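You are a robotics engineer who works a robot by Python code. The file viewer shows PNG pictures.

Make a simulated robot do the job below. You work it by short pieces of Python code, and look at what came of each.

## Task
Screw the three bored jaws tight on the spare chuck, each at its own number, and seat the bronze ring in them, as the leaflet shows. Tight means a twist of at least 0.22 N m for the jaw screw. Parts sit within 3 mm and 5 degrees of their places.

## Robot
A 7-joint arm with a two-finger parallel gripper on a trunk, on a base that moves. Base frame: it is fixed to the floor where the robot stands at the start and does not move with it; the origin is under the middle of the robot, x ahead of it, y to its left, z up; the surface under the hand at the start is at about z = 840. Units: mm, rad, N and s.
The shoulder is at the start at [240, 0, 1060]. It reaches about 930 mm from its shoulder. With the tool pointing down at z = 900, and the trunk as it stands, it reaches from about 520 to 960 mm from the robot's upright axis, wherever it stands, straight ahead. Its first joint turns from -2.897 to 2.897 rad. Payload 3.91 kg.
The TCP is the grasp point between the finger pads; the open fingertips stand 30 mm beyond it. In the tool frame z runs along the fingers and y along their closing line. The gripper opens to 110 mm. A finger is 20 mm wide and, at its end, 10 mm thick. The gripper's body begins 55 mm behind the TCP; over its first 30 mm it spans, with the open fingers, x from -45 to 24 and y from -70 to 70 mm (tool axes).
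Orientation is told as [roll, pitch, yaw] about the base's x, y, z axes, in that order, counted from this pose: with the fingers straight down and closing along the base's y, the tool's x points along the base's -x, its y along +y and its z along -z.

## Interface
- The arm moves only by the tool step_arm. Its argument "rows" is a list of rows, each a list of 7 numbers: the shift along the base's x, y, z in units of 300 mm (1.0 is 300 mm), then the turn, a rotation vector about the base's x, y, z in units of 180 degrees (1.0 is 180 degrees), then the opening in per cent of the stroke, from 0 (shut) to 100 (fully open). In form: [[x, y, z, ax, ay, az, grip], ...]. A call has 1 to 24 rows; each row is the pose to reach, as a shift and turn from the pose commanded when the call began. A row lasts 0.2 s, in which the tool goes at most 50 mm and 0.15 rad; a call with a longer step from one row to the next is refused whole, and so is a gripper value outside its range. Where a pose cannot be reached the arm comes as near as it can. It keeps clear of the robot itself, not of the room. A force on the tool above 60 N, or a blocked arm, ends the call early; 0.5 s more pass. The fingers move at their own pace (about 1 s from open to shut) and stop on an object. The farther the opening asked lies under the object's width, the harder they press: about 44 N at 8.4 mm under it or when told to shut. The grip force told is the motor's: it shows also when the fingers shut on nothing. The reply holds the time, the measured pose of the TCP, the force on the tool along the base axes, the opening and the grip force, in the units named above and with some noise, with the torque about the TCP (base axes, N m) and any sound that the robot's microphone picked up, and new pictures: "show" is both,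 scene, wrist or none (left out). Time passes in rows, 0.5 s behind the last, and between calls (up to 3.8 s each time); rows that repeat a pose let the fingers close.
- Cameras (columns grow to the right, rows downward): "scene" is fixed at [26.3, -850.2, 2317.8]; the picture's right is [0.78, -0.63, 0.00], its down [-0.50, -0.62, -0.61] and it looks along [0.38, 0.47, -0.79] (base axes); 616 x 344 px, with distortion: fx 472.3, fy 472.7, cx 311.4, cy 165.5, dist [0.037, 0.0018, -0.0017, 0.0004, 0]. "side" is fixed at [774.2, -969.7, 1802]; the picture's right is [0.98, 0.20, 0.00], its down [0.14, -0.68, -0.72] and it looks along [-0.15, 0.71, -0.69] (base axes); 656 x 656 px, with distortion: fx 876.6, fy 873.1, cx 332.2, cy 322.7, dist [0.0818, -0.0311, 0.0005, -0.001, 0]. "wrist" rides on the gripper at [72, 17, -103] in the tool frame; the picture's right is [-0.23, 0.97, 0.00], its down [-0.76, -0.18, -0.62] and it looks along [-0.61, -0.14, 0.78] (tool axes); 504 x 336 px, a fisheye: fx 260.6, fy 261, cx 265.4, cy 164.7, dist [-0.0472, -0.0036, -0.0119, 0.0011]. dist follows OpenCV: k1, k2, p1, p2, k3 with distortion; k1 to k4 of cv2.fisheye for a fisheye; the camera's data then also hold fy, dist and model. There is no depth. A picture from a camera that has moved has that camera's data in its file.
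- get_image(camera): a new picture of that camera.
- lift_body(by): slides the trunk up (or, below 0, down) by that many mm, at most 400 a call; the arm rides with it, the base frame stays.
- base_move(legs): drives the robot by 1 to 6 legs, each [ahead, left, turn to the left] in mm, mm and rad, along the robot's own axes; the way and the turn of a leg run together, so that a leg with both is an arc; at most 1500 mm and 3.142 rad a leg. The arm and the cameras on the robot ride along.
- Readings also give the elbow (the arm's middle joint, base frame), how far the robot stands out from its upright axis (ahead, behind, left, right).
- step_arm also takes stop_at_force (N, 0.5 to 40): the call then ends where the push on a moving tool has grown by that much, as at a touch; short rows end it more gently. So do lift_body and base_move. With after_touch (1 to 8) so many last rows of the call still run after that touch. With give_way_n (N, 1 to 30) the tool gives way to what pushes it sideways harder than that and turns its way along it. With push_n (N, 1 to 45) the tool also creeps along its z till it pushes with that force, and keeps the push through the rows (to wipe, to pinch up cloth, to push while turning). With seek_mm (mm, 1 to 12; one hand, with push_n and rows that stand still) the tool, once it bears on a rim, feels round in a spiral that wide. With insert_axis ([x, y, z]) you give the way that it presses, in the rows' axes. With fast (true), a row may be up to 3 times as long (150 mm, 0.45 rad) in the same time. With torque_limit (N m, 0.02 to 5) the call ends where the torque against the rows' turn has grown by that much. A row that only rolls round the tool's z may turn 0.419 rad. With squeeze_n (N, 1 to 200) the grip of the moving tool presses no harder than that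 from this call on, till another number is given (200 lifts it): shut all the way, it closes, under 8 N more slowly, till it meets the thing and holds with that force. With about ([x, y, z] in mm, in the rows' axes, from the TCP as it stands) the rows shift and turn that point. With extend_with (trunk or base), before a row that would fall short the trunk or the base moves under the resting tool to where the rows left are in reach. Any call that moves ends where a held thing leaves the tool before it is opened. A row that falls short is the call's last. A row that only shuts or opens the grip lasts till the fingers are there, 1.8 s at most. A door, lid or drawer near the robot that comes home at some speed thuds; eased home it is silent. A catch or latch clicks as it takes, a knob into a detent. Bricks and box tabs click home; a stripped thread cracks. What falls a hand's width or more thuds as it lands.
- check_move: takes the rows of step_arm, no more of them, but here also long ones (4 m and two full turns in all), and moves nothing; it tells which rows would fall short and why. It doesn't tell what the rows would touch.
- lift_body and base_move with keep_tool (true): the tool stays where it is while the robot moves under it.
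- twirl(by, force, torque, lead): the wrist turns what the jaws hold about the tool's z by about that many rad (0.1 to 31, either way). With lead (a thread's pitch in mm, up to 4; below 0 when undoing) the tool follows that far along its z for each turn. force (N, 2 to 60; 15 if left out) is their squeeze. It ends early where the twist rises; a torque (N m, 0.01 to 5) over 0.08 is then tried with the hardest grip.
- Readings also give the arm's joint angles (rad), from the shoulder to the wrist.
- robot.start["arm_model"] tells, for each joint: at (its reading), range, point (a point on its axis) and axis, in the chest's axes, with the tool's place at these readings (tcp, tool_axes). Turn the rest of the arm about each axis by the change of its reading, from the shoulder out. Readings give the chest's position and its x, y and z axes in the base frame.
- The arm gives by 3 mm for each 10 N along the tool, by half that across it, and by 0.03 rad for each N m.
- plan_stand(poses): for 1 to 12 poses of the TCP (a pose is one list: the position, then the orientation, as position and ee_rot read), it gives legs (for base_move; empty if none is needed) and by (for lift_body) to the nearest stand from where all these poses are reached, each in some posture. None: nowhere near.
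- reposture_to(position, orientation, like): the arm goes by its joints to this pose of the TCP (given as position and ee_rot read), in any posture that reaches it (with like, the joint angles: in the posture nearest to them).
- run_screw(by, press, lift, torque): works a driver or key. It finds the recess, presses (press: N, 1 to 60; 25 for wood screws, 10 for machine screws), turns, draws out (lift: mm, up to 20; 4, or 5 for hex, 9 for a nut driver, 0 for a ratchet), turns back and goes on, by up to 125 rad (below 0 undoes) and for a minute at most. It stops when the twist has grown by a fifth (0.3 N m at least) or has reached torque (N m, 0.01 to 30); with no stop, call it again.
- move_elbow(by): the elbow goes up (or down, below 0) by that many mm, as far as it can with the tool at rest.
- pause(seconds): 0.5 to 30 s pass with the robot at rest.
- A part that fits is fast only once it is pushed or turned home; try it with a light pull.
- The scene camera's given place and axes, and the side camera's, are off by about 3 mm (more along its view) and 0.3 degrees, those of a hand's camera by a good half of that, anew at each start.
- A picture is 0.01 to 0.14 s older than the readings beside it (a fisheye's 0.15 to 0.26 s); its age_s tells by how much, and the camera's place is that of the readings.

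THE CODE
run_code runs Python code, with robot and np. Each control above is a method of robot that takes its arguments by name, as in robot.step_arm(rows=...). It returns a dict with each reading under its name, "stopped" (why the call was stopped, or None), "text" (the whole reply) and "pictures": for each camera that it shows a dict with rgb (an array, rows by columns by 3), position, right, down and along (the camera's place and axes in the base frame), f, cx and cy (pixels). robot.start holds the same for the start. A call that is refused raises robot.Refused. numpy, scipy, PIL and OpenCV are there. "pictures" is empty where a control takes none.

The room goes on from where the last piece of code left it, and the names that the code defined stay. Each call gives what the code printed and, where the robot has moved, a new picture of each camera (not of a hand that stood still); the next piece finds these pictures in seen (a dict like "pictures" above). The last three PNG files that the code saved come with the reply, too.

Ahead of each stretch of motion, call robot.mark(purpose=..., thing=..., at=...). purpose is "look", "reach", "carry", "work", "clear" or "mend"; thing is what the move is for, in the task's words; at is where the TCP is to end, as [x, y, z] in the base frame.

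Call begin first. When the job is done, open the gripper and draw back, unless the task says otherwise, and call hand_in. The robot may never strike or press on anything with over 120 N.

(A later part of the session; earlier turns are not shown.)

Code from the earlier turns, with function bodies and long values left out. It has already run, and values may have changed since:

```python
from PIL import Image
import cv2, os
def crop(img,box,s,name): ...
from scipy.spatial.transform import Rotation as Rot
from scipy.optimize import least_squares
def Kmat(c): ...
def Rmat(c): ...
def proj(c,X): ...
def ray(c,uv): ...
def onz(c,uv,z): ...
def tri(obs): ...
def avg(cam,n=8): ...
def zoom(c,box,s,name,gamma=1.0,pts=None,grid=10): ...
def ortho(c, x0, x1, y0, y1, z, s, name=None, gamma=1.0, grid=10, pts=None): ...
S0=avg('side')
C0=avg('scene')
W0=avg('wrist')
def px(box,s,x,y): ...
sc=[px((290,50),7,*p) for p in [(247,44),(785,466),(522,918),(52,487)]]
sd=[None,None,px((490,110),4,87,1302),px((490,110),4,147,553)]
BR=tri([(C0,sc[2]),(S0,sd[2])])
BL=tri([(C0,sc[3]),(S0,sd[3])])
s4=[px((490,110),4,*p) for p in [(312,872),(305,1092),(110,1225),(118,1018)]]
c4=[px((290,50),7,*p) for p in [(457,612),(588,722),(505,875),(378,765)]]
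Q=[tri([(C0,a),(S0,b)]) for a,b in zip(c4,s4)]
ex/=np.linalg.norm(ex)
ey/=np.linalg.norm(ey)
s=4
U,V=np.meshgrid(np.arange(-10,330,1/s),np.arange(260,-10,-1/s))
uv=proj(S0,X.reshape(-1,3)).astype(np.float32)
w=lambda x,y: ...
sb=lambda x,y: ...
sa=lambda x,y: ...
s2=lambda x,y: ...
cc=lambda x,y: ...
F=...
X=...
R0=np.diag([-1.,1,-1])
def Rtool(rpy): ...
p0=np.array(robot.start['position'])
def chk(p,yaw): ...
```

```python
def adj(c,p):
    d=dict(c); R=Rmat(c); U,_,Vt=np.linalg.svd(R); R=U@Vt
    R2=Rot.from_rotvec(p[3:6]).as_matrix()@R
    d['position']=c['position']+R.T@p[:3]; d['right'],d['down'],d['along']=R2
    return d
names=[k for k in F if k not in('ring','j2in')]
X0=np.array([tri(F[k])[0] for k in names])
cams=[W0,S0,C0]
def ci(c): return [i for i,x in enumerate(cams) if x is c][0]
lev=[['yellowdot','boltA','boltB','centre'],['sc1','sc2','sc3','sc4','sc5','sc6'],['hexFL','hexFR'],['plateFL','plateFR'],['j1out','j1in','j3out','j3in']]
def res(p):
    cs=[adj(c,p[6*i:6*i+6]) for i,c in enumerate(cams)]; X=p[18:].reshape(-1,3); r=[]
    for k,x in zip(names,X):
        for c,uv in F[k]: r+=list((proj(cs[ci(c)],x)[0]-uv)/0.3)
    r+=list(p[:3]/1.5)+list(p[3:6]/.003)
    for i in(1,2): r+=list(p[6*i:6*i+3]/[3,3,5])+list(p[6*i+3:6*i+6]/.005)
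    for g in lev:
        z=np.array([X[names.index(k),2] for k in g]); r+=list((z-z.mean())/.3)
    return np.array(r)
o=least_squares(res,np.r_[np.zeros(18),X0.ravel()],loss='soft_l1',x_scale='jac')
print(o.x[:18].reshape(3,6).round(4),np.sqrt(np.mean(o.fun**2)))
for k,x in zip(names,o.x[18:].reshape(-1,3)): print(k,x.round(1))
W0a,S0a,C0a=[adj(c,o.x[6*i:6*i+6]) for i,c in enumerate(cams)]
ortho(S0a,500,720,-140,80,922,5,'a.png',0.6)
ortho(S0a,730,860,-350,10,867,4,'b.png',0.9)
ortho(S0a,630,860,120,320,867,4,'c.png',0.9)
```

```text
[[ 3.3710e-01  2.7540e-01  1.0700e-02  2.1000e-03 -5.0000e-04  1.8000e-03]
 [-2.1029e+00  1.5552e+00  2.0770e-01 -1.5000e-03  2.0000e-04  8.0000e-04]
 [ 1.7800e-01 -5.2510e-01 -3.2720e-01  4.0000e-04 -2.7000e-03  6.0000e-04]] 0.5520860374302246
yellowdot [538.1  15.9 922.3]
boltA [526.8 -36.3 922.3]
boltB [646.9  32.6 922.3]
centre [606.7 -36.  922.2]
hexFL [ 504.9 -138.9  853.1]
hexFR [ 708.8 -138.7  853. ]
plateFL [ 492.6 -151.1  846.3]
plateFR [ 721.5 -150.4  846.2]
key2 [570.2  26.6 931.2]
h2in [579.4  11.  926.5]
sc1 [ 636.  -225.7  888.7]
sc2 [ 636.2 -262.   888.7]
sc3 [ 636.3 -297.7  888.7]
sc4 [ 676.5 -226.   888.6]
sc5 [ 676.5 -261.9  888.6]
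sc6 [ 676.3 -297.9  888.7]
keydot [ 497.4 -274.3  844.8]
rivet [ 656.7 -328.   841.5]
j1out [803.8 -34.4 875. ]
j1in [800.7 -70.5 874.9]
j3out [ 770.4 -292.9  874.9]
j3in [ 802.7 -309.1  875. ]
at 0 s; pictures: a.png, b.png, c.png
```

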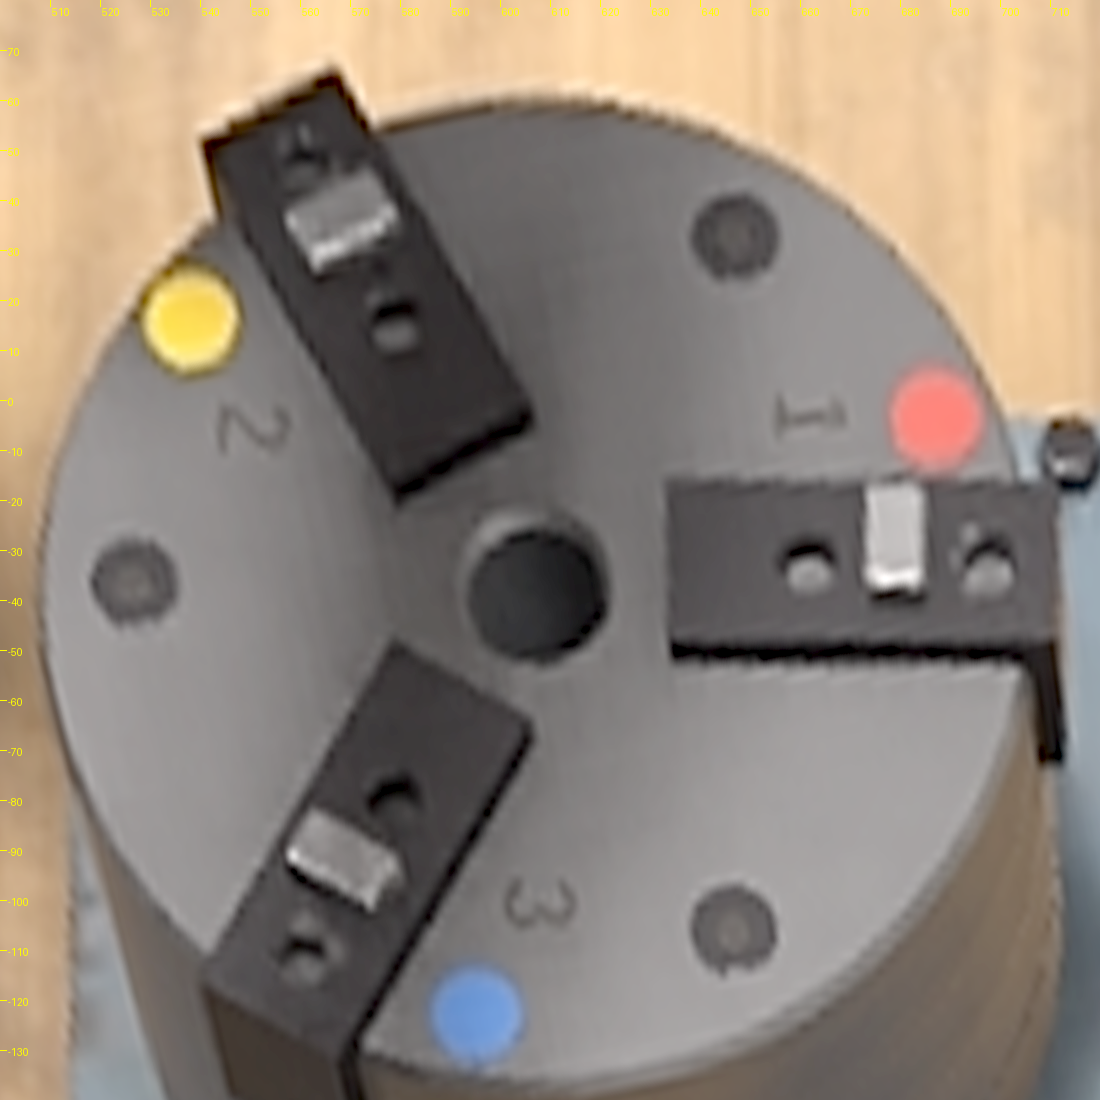

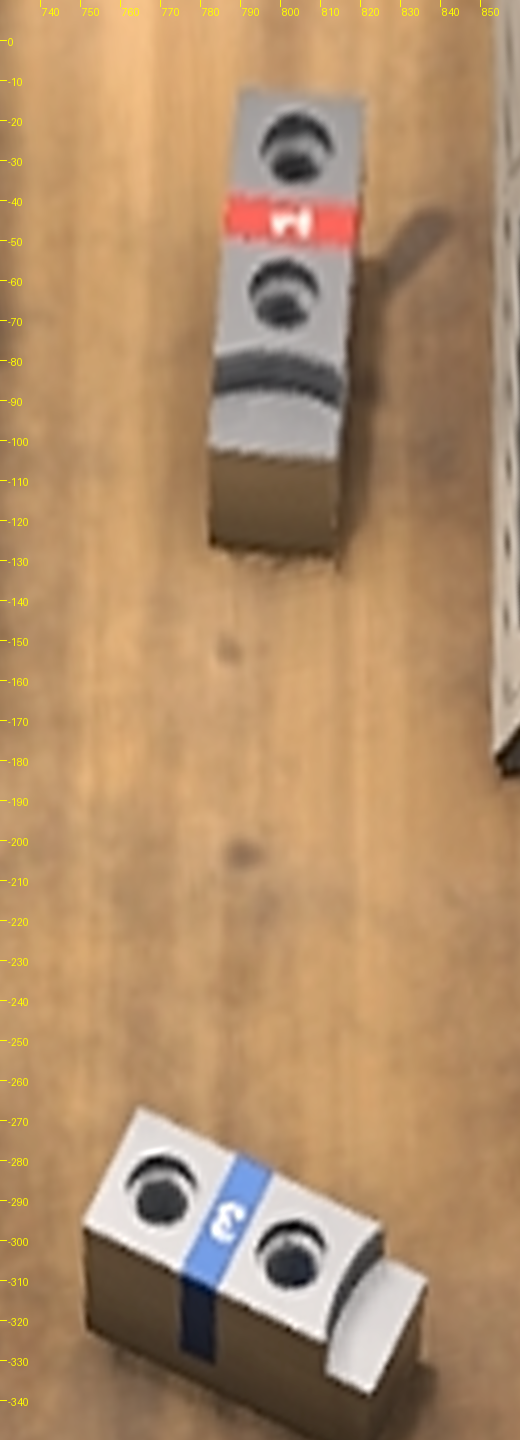

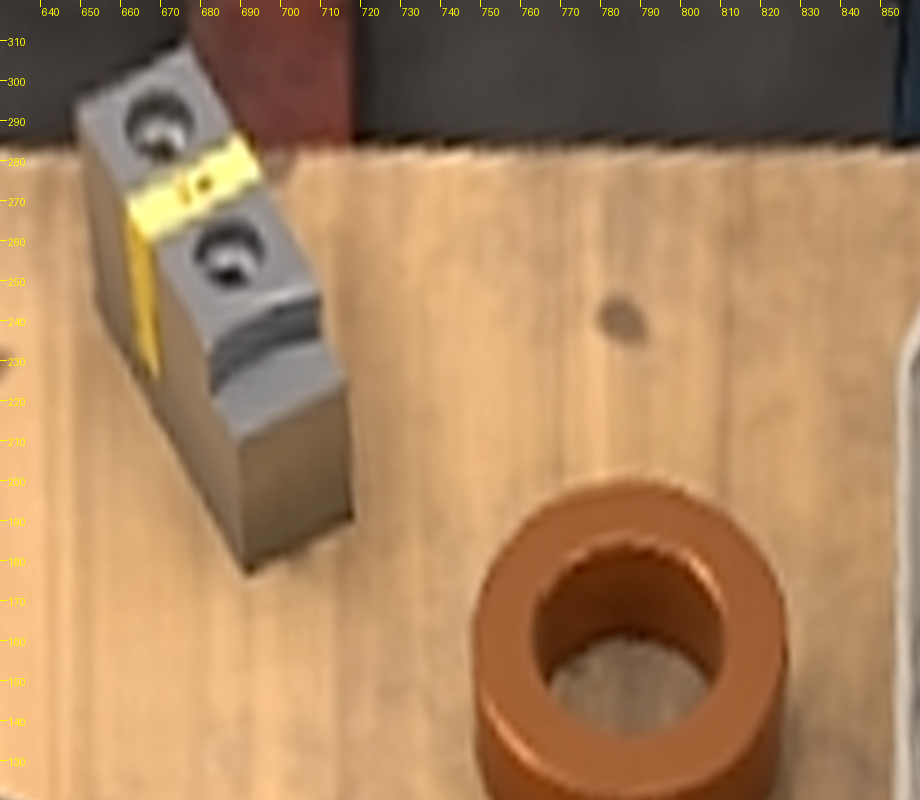

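```python
from scipy.interpolate import CubicSpline, PchipInterpolator
class St: pass
st=St(); st.p=np.array([483.4,-240.3,1121.8]); st.yaw=0.0; st.g=100.; LOG=[]
def show(r,keys=('position','ee_rot','force','wrist_torque','gripper_width','grip_force','joint angles')):
    print(' | '.join(f"{k}:{r[k]}" for k in keys if k in r),'| stopped:',r['stopped'], '| t',r.get('clock'))
    for l in r['text'].split('\n'):
        if not l.startswith(('clock','position','ee_rot','force:','wrist_torque','gripper_width','grip_force','joint angles','elbow','trunk travel','robot x','stands out','chest')): print('   >',l)
def path(wps,vmax=42.,wmax=7.8,nmin=2):
    # wps: (x,y,z,yaw_deg,grip%) ; smooth, eased
    W=np.array([list(st.p)+[st.yaw,st.g]]+[list(w) for w in wps],float)
    seg=np.maximum(np.maximum(np.linalg.norm(np.diff(W[:,:3],axis=0),axis=1)/vmax,np.abs(np.diff(W[:,3]))/wmax),1e-2)
    t=np.r_[0,np.cumsum(seg)]
    f=PchipInterpolator(t,W) if len(W)>2 else (lambda s:W[0]+np.outer(s/t[-1],W[1]-W[0]))
    tt=np.linspace(0,t[-1],600); D=f(tt)
    ds=np.maximum(np.maximum(np.linalg.norm(np.diff(D[:,:3],axis=0),axis=1)/vmax,np.abs(np.diff(D[:,3]))/wmax),1e-6)
    S=np.r_[0,np.cumsum(ds)]; L=S[-1]
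    n=max(nmin,int(np.ceil(L)))
    while True:
        v=np.array([min(1,(i+.7)/2.2,(n-1-i+.5)/2.5) for i in range(n)])
        if v.sum()>=L: break
        n+=1
    s=np.cumsum(v)/v.sum()*L
    return np.c_[[np.interp(s,S,D[:,j]) for j in range(5)]].T
def torows(Q): return [[*map(float,(q[:3]-st.p)/300),0.,0.,float((q[3]-st.yaw)/180),float(np.clip(q[4],0,100))] for q in Q]
def run(Q,**kw):
    Q=np.array(Q,float)
    for i in range(0,len(Q),24):
        q=Q[i:i+24]; r=robot.step_arm(rows=torows(q),**kw); LOG.append(r)
        if r['stopped']:
            st.p=np.array(r['position'],float); st.g=q[-1,4]; st.yaw=unwrap(np.degrees(r['ee_rot'][2]),st.yaw); break
        st.p=q[-1,:3].copy(); st.yaw=q[-1,3]; st.g=q[-1,4]
    show(r); return r
def unwrap(a,ref): return (a-ref+180)%360-180+ref
def go(wps,vmax=42.,wmax=7.8,nmin=2,hold=0,**kw):
    Q=path(wps,vmax,wmax,nmin)
    if hold: Q=np.r_[Q,np.repeat(Q[-1:],hold,0)]
    return run(Q,**kw)
VW={}
def snap(name,r=None,n=4):
    c=avg('wrist',n); r=r or LOG[-1]
    c['tcp']=np.array(r['position']); c['rpy']=np.array(r['ee_rot']); c['cmd']=np.r_[st.p,st.yaw]; c['w']=r['gripper_width']; VW[name]=c
    Rt=Rtool(c['rpy']); print(name,'cam in tool',(Rt.T@(c['position']-c['tcp'])).round(1),'cmd',c['cmd'].round(1))
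    return c
VW['w0']=W0
robot.mark(purpose='reach',thing='jaw 3',at=[786,-301,880])
r=go([(700,-290,1020,-20,70),(786,-301,935,-26.6,56)])
c=snap('a3')
zoom(c,(0,0,504,260),3,'a.png',0.9,grid=20)
```

```text
position:[786.9, -300.5, 935.6] | ee_rot:[-0.003, 0.003, -0.467] | force:[-0.7, 0.2, -0.9] | wrist_torque:[0.02, 0.02, -0.01] | gripper_width:65.9 | grip_force:0.1 | joint angles:[-0.112, 1.67, 1.496, 1.222, 1.497, 1.677, 2.492] | stopped: None | t 3.0
   > joints allow a turn about the tool's z of: [0.524, -5.585]
a3 cam in tool [  70.7   17.3 -103.1] cmd [ 786.  -301.   935.   -26.6]
at 3 s; pictures: scene, wrist, side, a.png
```

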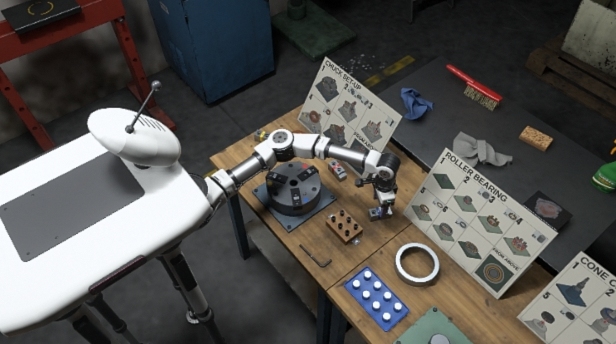

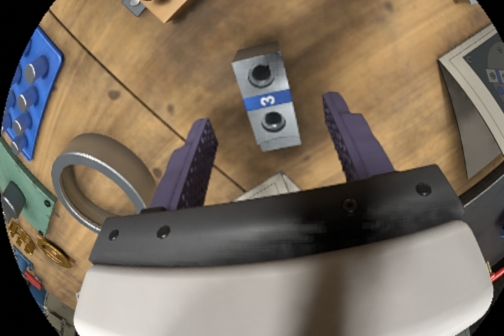

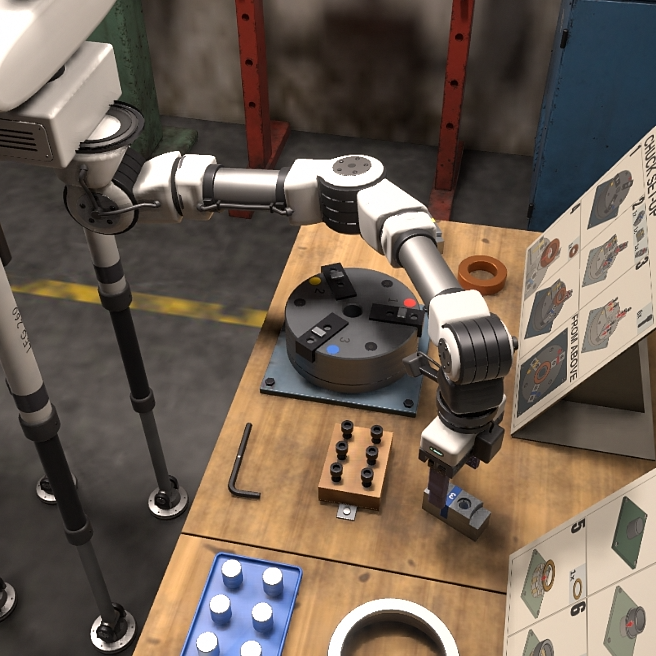

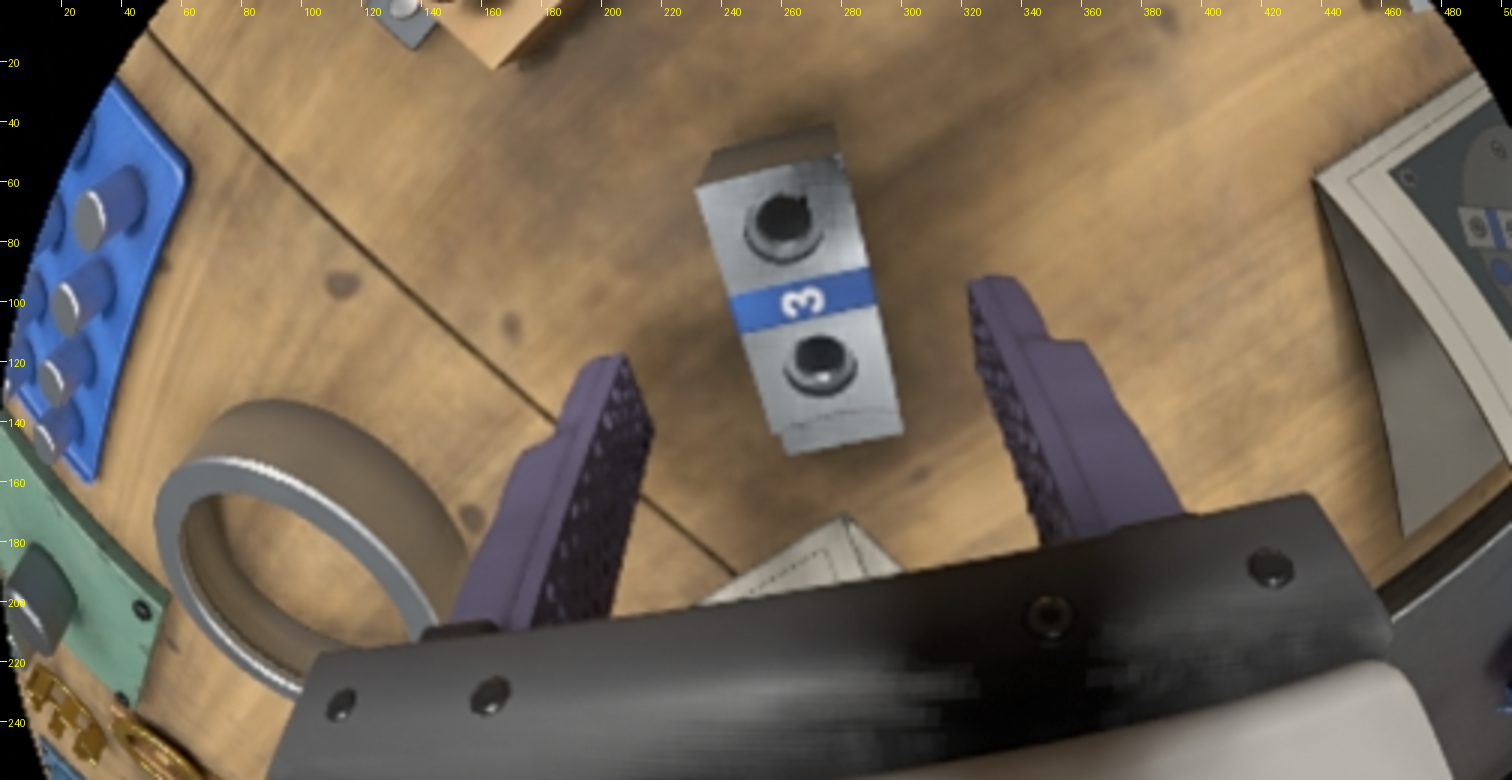

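```python
S1=avg('side'); C1=avg('scene')
c=VW['a3']
print(c['position'],Rmat(c))
zoom(c,(190,30,360,170),7,'a.png',0.9,grid=10)
ortho(c,735,850,-350,-255,877,9,'b.png',0.9)
zoom(C1,(245,115,345,235),8,'c.png',0.6)
```

```text
[ 732.  -253.1 1038.9] [[ 0.642   0.7666 -0.004 ]
 [ 0.6028 -0.5015  0.6205]
 [ 0.4737 -0.4008 -0.7842]]
at 3 s; pictures: a.png, b.png, c.png
```

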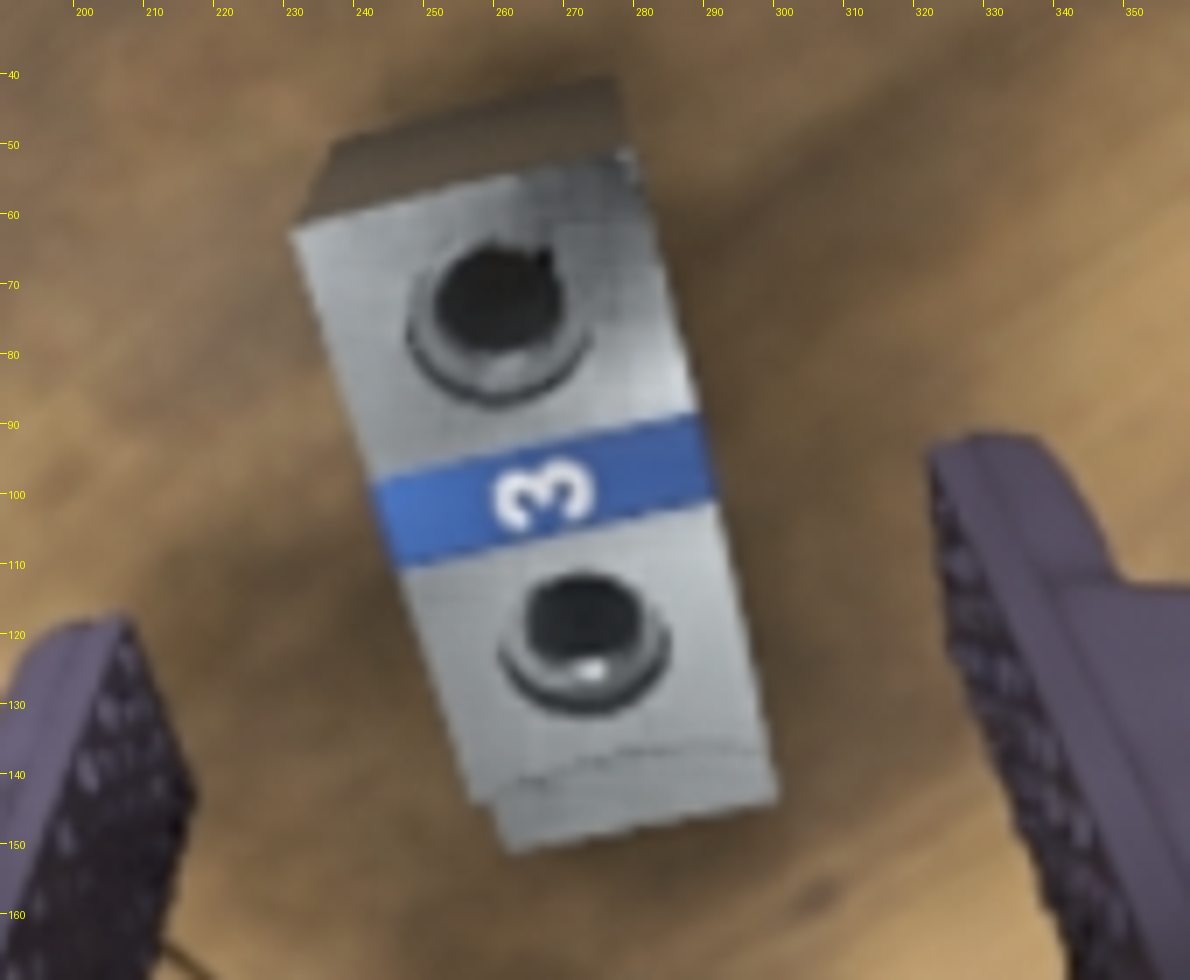

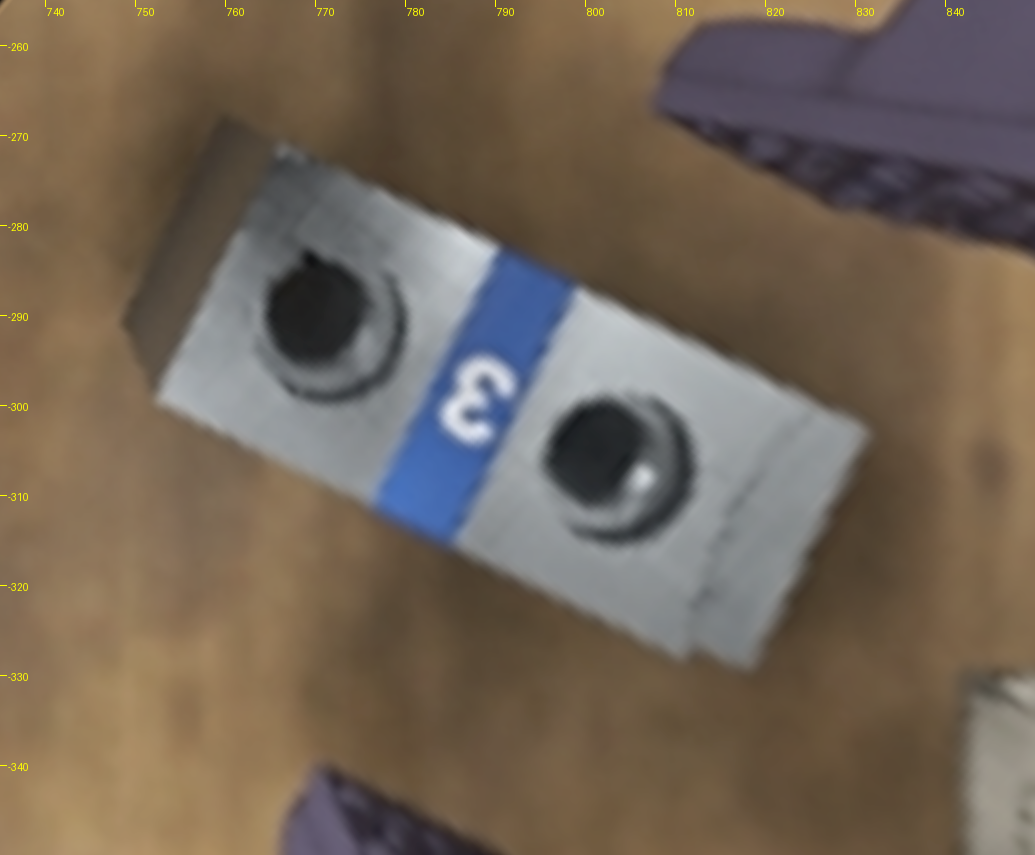

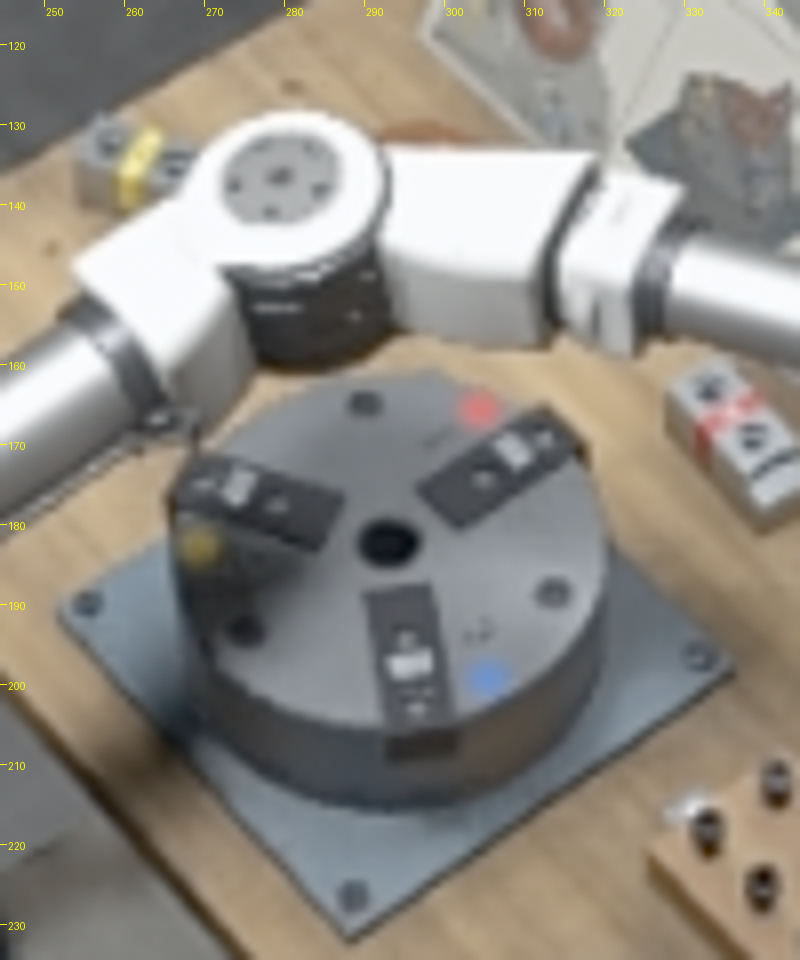

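```python
wa=lambda x,y:px((190,30),7,x,y)
c=VW['a3']
# jaw frame: u outward, v left of u, z up from bottom
def jawpts(d):
    w,H,Lo,Li,Ls,hs,sw=d; h=w/2
    return {'To+':(Lo,h,H),'To-':(Lo,-h,H),'So+':(sw,h,H),'So-':(sw,-h,H),'Si+':(-sw,h,H),'Si-':(-sw,-h,H),'Ti+':(-Ls,h,H),'Ti-':(-Ls,-h,H),
            'Pi+':(-Li,h,H-hs),'Pi-':(-Li,-h,H-hs),'Bo+':(Lo,h,0),'Bo-':(Lo,-h,0),'Bi+':(-Li,h,0),'Bi-':(-Li,-h,0)}
def place(P,x,y,z,th):
    P=np.atleast_2d(np.array(P,float)); return P@Rot.from_euler('z',th,degrees=True).as_matrix().T+[x,y,z]
ow={'To+':wa(291,233),'To-':wa(632,148),'So+':wa(369,482),'So-':wa(697,411),'Si+':wa(401,572),'Si-':wa(720,501),'Ti+':wa(472,804),'Pi+':wa(508,855),'Pi-':wa(779,801),'Bo+':wa(332,145),'Bo-':wa(617,74)}
os_={'To+':sa(1045,430),'To-':sa(1114,350),'So+':sa(1136,488),'Si+':sa(1170,510),'So-':sa(1204,403),'Si-':sa(1237,424),'Ti+':sa(1272,569),'Ti-':sa(1339,486),'Pi+':sa(1314,623),'Pi-':sa(1381,539),'Bo+':sa(1035,517),'Bi+':sa(1301,684)}
def res(p):
    J=jawpts(p[4:11]); r=[]
    for cam,o in((c,ow),(S0a,os_)):
        for k,uv in o.items(): r+=list(proj(cam,place(J[k],*p[:4]))[0]-uv)
    return np.array(r)
o=least_squares(res,[787,-299,840,153.4,32,36,32,50,36,8,4.5]); print(o.x.round(2),o.fun.std())
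# hand-eye: fingertips
r=LOG[-1]; Rt=Rtool(r['ee_rot'])
Rct=Rmat(c)@Rt; print(Rct, Rmat(W0)@Rtool([0,0,0]))
def toolcam(c,t=(72,17,-103),R=None):
    d=dict(c); d['position']=np.array(t,float); d['right'],d['down'],d['along']=Rn if R is None else R; return d
Rn=(Rct+Rmat(W0)@Rtool([0.0005,0,0]))/2; U,_,Vt=np.linalg.svd(Rn); Rn=U@Vt; print(Rn)
tc=toolcam(c)
for uv in [wa(130,617),wa(197,795),wa(926,452),wa(946,648)]: print(onz(tc,uv,30).round(1))
print(proj(tc,[[10,-31,30],[-10,-31,30],[10,31,30],[-10,31,30]]))
```

```text
[ 788.26 -299.99  836.22  153.77   32.55   37.76   32.2    47.84   34.08
    9.4     5.09] 0.7660000269277988
[[-2.28136858e-01  9.73554815e-01  3.94947086e-04]
 [-7.62169096e-01 -1.78282107e-01 -6.22257261e-01]
 [-6.05771461e-01 -1.42271443e-01  7.82816545e-01]] [[-0.2274  0.9738  0.0015]
 [-0.7615 -0.1769 -0.6237]
 [-0.607  -0.143   0.7818]]
[[-0.22777827  0.97371228  0.00120525]
 [-0.76184003 -0.17744435 -0.62298737]
 [-0.60639659 -0.14282119  0.78223096]]
[[ 10.8 -32.   30. ]]
[[ -7.7 -32.3  30. ]]
[[10.7 34.8 30. ]]
[[-7.7 34.3 30. ]]
[[210.11185637 118.45423797]
 [220.73243975 145.66858328]
 [315.3808814   96.36396233]
 [319.76385415 126.34945462]]
at 3 s; pictures: none, as the robot has not moved
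```

```python
# generic bundle adjustment
PAR={}   # name -> (value array, prior mean or None, sigma or None)
OBS=[]   # (view name, function(P)->3D point, uv, sigma)
CAM={'side':S0,'scene':C0,'w0':W0,'a3':VW['a3']}
def addpar(n,v,sig=None): v=np.array(v,float); PAR[n]=[v.copy(),v.copy(),None if sig is None else np.array(sig,float)*np.ones(len(v))]
addpar('he',np.zeros(6),[1.7]*3+[.003]*3); addpar('side',np.zeros(6),[3,3,5]+[.005]*3); addpar('scene',np.zeros(6),[3,3,5]+[.005]*3)
def addview(n,c):
    CAM[n]=c; addpar('v_'+n,np.zeros(6),[.3]*3+[.001]*3)
addview('w0',W0); addview('a3',VW['a3'])
CAM['tool']=toolcam(VW['a3'])
def getcam(n,P=None):
    P=P or {k:v[0] for k,v in PAR.items()}
    if n in('side','scene'): return adj(CAM[n],P[n])
    if n=='tool': return adj(CAM[n],P['he'])
    return adj(CAM[n],P['he']+(P['v_'+n] if 'v_'+n in P else 0))
def cur(): return {k:v[0] for k,v in PAR.items()}
def solve(free=None,verbose=True):
    keys=[k for k in PAR if free is None or k in free]; idx=np.cumsum([0]+[len(PAR[k][0]) for k in keys])
    def unpack(x):
        P=cur(); P.update({k:x[idx[i]:idx[i+1]] for i,k in enumerate(keys)}); return P
    def res(x):
        P=unpack(x); cs={}; r=[]
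        for vn,fn,uv,s,lab in OBS:
            if vn not in cs: cs[vn]=getcam(vn,P)
            r.append(((proj(cs[vn],fn(P))-uv)/s).ravel())
        for k in keys:
            if PAR[k][2] is not None: r.append((P[k]-PAR[k][1])/PAR[k][2])
        return np.concatenate(r)
    o=least_squares(res,np.concatenate([PAR[k][0] for k in keys]),loss='soft_l1',f_scale=1.5,x_scale='jac',max_nfev=30)
    P=unpack(o.x)
    sd=np.sqrt(np.diag(np.linalg.pinv(o.jac.T@o.jac)))
    for i,k in enumerate(keys):
        PAR[k][0]=P[k]
        if verbose and not k.startswith(('v_','pt_')): print(k,np.round(P[k],4 if k in('he','side','scene') else 2),'+-',sd[idx[i]:idx[i+1]].round(4 if k in('he','side','scene') else 2))
    print('rms',o.fun.std().round(2)); return o
np.set_printoptions(suppress=True,linewidth=170)
addpar('tab',[839.]); addpar('jd',[32,37,32,48,34,9,5]); addpar('J3',[788,-300,153.7]); addpar('J1',[802,-52,85]); addpar('J2',[678,258,117])
addpar('ch',[606.7,-36,0,922,925.5]); addpar('scr',[656.3,-262,0,888.7,20,36]); addpar('fin',[9.3,33.3,30],[5,5,.5])
def jp(j,k): return lambda P: place(jawpts(P['jd'])[k],P[j][0],P[j][1],P['tab'][0],P[j][2])
def chp(r,a,zi,v=0,dz=0): return lambda P: place([r,v,dz],P['ch'][0],P['ch'][1],P['ch'][zi],P['ch'][2]+a)
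def scp(i,j): return lambda P: place([i*P['scr'][4],j*P['scr'][5],0],P['scr'][0],P['scr'][1],P['scr'][3],P['scr'][2])
def ob(v,fn,uv,s=.5,lab=''): OBS.append((v,fn,np.array(uv,float),s,lab))
for k,uv in ow.items(): ob('a3',jp('J3',k),uv,.6,k)
for k,uv in os_.items(): ob('side',jp('J3',k),uv,.5,k)
vn=lambda c:'w0' if c is W0 else 'side' if c is S0 else 'scene'
def free_pt(k,obs):
    addpar('pt_'+k,tri([(getcam(v),uv) for v,uv in obs])[0])
    for v,uv in obs: ob(v,lambda P,k=k:P['pt_'+k],uv,.4,k)
for k in ['hexFL','hexFR','plateFL','plateFR','keydot','rivet']: free_pt(k,[(vn(c),uv) for c,uv in F[k]])
for k,(i,j) in {'sc1':(-1,1),'sc2':(-1,0),'sc3':(-1,-1),'sc4':(1,1),'sc5':(1,0),'sc6':(1,-1)}.items():
    for c_,uv in F[k]: ob(vn(c_),scp(i,j),uv,.4,k)
addpar('cd',[80,86,23])
bolt=lambda a:(lambda P: chp(P['cd'][0],a,3)(P)); dot=lambda a:(lambda P: chp(P['cd'][1],a+P['cd'][2],3)(P))
c2=lambda x,y:px((245,115),8,x,y)
for v,uv in[('w0',w(921,221)),('side',sb(268,374)),('scene',c2(246,630))]: ob(v,bolt(180),uv,.3,'bA')
for v,uv in[('w0',w(1032,487)),('side',sb(792,261)),('scene',c2(365,403))]: ob(v,bolt(60),uv,.3,'bB')
for v,uv in[('side',sb(696,639)),('scene',c2(553,593))]: ob(v,bolt(300),uv,.3,'bC')
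for v,uv in[('w0',w(1029,245)),('side',sb(359,246)),('scene',cc(179,440))]: ob(v,dot(120),uv,.3,'dy')
for v,uv in[('side',sb(928,376)),('scene',c2(480,410))]: ob(v,dot(0),uv,.3,'dr')
for v,uv in[('side',sb(467,657)),('scene',c2(487,679))]: ob(v,dot(240),uv,.3,'db')
addpar('md',[26,104,16])
mj=lambda a,e,s:(lambda P: chp(P['md'][e],a,4,s*P['md'][2])(P))
for a,e,s,uv in[(0,0,1,sb(706,379)),(0,0,-1,sb(684,467)),(0,1,1,sb(1019,421)),(0,1,-1,sb(1001,510)),(120,1,1,sb(397,157)),(120,1,-1,sb(512,137)),(120,0,1,sb(489,352)),(120,0,-1,sb(609,326)),(240,0,-1,sb(465,434)),(240,0,1,sb(562,495)),(240,1,-1,sb(246,604)),(240,1,1,sb(344,667))]: ob('side',mj(a,e,s),uv,.5,'m')
for a,e,s,uv in[(120,0,1,w(952,355)),(120,0,-1,w(984,418)),(120,1,-1,w(1108,317)),(120,1,1,w(1087,256))]: ob('w0',mj(a,e,s),uv,.5,'m')
for (sx,sy),uv in zip([(1,-1),(-1,-1),(1,1),(-1,1)],[wa(130,617),wa(197,795),wa(926,452),wa(946,648)]):
    ob('tool',lambda P,sx=sx,sy=sy:P['fin']*[sx,sy,1],uv,.8,'fin')
for k,p in {'To+':(475,886),'To-':(603,912),'Ti+':(425,1078),'Ti-':(562,1106),'Pi+':(411,1141),'Pi-':(547,1170),'Bi+':(403,1217),'Bi-':(535,1244),'So+':(452,959),'So-':(589,984),'Si+':(445,989),'Si-':(582,1014)}.items(): ob('side',jp('J1',k),s2(*p),.5,k)
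for k,p in {'To+':(92,105),'To-':(196,86),'Ti+':(177,243),'Ti-':(280,226),'Pi+':(191,296),'Pi-':(296,274),'Bi+':(187,371),'Bi-':(289,352),'Bo+':(88,208)}.items(): ob('side',jp('J2',k),s2(*p),.5,k)
o=solve()
def resid(thr=1.0):
    P=cur()
    for vn_,fn,uv,s,lab in OBS:
        e=proj(getcam(vn_),fn(P))-uv
        if np.abs(e).max()>thr: print(vn_,lab,e.round(1))
resid()
```

```text
he [-1.0054  0.8138  1.2836  0.0037 -0.0015  0.0012] +- [0.4546 0.591  1.7309 0.003  0.0024 0.0023]
side [ 0.6536  0.2291 -4.6746  0.0005  0.0007  0.0003] +- [2.3363 2.3657 2.8861 0.002  0.0021 0.0023]
scene [ 0.3033 -0.0149 -1.5301 -0.0001 -0.0038  0.0031] +- [2.847  2.799  3.88   0.0017 0.0018 0.003 ]
tab [836.09] +- [2.04]
jd [32.56 37.18 32.34 48.43 34.99  9.59  5.13] +- [0.26 0.53 0.33 0.36 0.41 0.47 0.18]
J3 [ 789.73 -302.    153.96] +- [0.89 0.72 0.25]
J1 [805.29 -53.08  85.7 ] +- [1.27 1.11 0.43]
J2 [682.25 262.67 118.77] +- [1.77 2.17 0.54]
ch [609.12 -37.03  -0.01 921.41 925.38] +- [1.11 1.23 0.18 2.21 2.21]
scr [ 658.76 -262.91   -0.02  887.8    20.18   36.03] +- [0.87 0.89 0.32 2.03 0.19 0.25]
fin [ 9.22 33.29 30.  ] +- [0.29 0.47 0.49]
cd [80.27 86.97 22.5 ] +- [0.31 0.34 0.22]
md [ 27.24 104.95  15.93] +- [0.34 0.44 0.25]
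rms 0.51
at 3 s; pictures: none, as the robot has not moved
```

```python
TC=np.array([71.7,17.3,-103.3])
def tcp_from(c):
    Rt=Rmat(c).T@Rn; U,_,Vt=np.linalg.svd(Rt); Rt=U@Vt
    return c['position']-Rt@TC, Rot.from_matrix(Rt@R0).as_euler('xyz')
for k,c in VW.items(): print(k,*tcp_from(c))
p,e=tcp_from(VW['a3']); off=p-st.p; print('off',off)
tgt=np.array([789.7,-302.0,879])-off*[1,1,0]
Q=path([(*tgt,-26.0,46)],vmax=25)
Q=np.r_[Q,[[*tgt,-26.0,0]]]
r=run(Q)
c=snap('g3'); print(*tcp_from(c))
zoom(c,(150,20,400,220),5,'a.png',0.9,grid=10)
```

```text
w0 [ 483.57957722 -240.32340873 1122.25920475] [-0.00047703 -0.0007101   0.00036037]
a3 [ 787.78006834 -300.86180698  935.36998614] [-0.00202419  0.00370927 -0.4673622 ]
off [1.78006834 0.13819302 0.36998614]
position:[787.5, -302.4, 878.2] | ee_rot:[-0.004, 0.005, -0.453] | force:[-0.8, -0.3, -0.5] | wrist_torque:[0.03, -0.08, -0.04] | gripper_width:32.0 | grip_force:44.3 | joint angles:[-0.115, 1.6, 1.55, 1.236, 1.546, 1.604, 2.473] | stopped: None | t 5.5
   > joints allow a turn about the tool's z of: [0.524, -5.411]
g3 cam in tool [  72.    16.8 -105.4] cmd [ 787.9 -302.1  879.   -26. ]
[ 787.34626532 -302.3227332   880.31150604] [ 0.00002859  0.00402843 -0.45250663]
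at 6 s; pictures: scene, wrist, side, a.png
```

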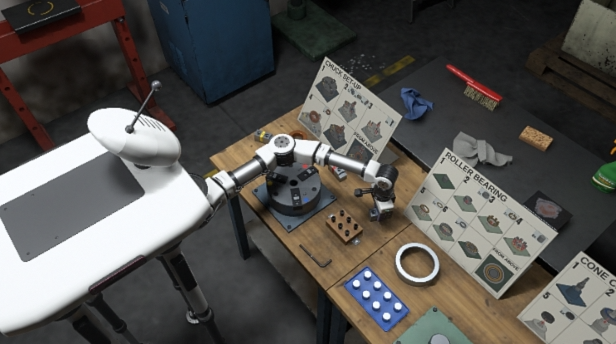

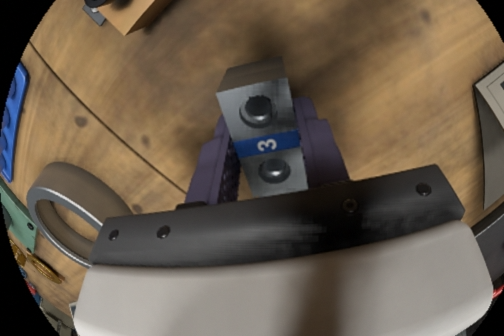

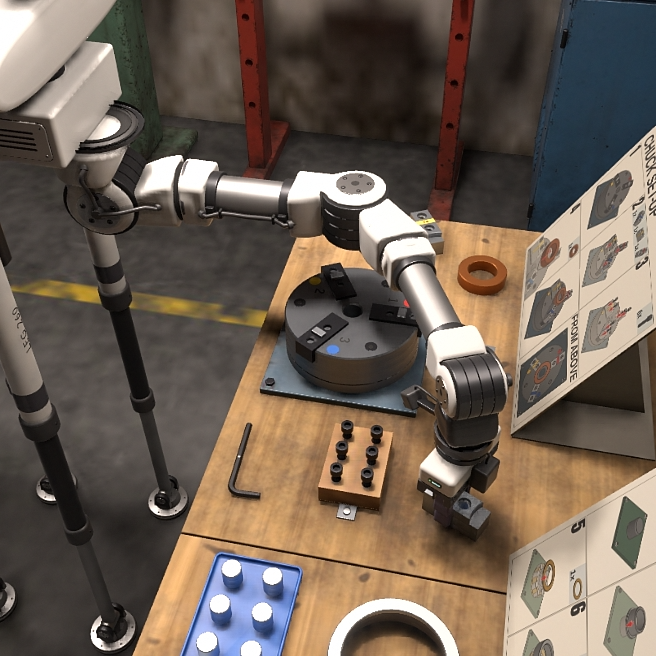

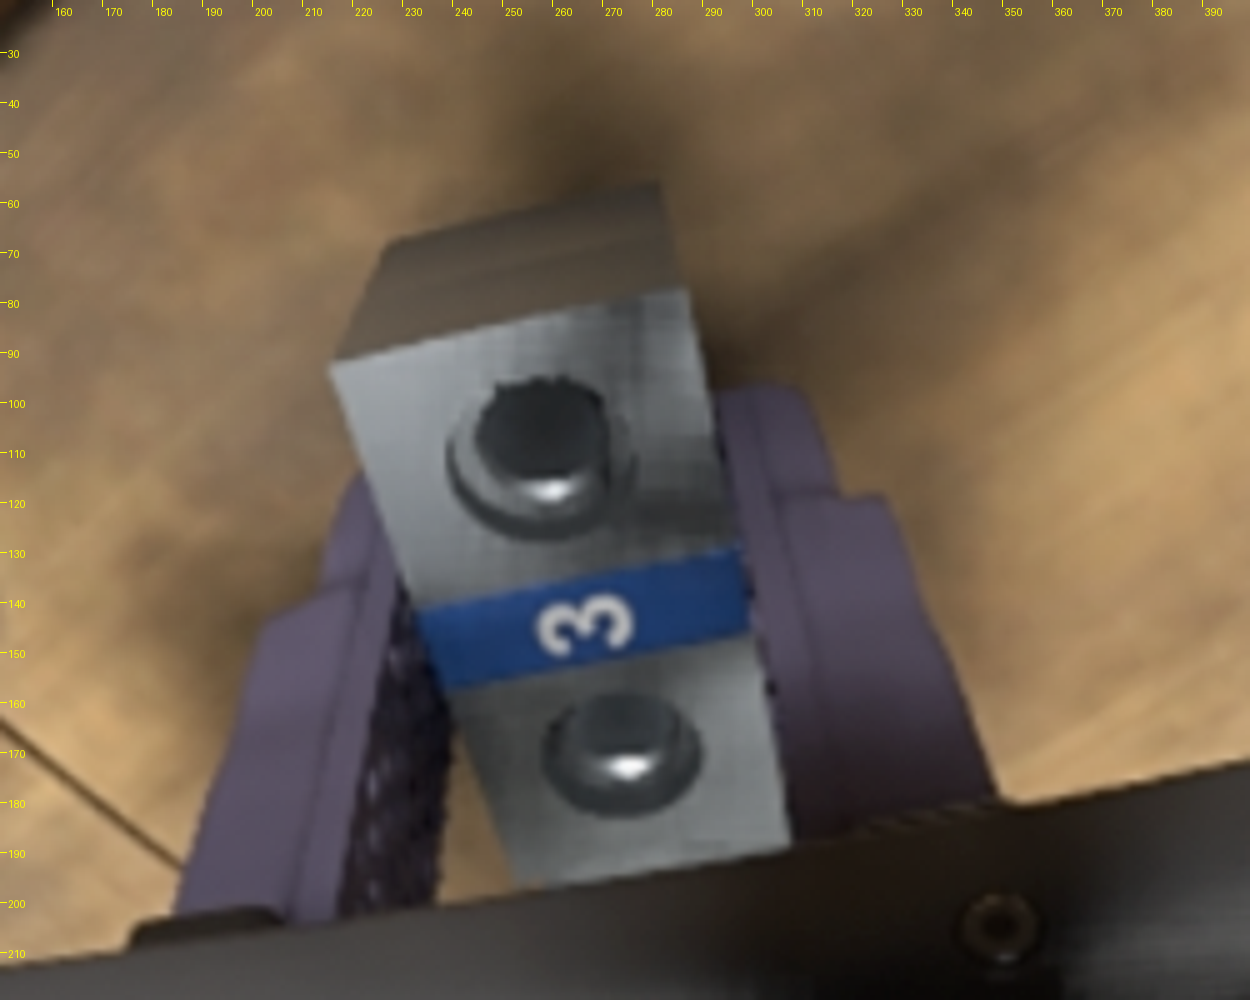

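```python
print('TC samples')
robot.mark(purpose='carry',thing='jaw 3',at=[573,-100,968])
r=go([(786,-300,915,-26,0),(745,-262,985,-8,0),(620,-145,1010,48,0),(572.8,-99.9,992,60,0)],vmax=38)
c=snap('h3'); print(*tcp_from(c))
zoom(c,(60,0,460,230),4,'a.png',0.7,grid=20)
```

```text
TC samples
position:[573.7, -100.2, 992.5] | ee_rot:[0.002, -0.002, 1.05] | force:[0.7, 0.6, -5.6] | wrist_torque:[-0.04, 0.03, -0.02] | gripper_width:32.0 | grip_force:43.8 | joint angles:[-0.894, 1.831, 1.276, 2.248, 1.183, 1.63, 0.686] | stopped: None | t 9.0
   > joints allow a turn about the tool's z of: [2.443, -3.84]
h3 cam in tool [  72.8   16.2 -104.2] cmd [572.8 -99.9 992.   60. ]
[ 574.05057673 -101.78948262  993.35205856] [ 0.00249659 -0.0013227   1.04955256]
at 9 s; pictures: scene, wrist, side, a.png
```

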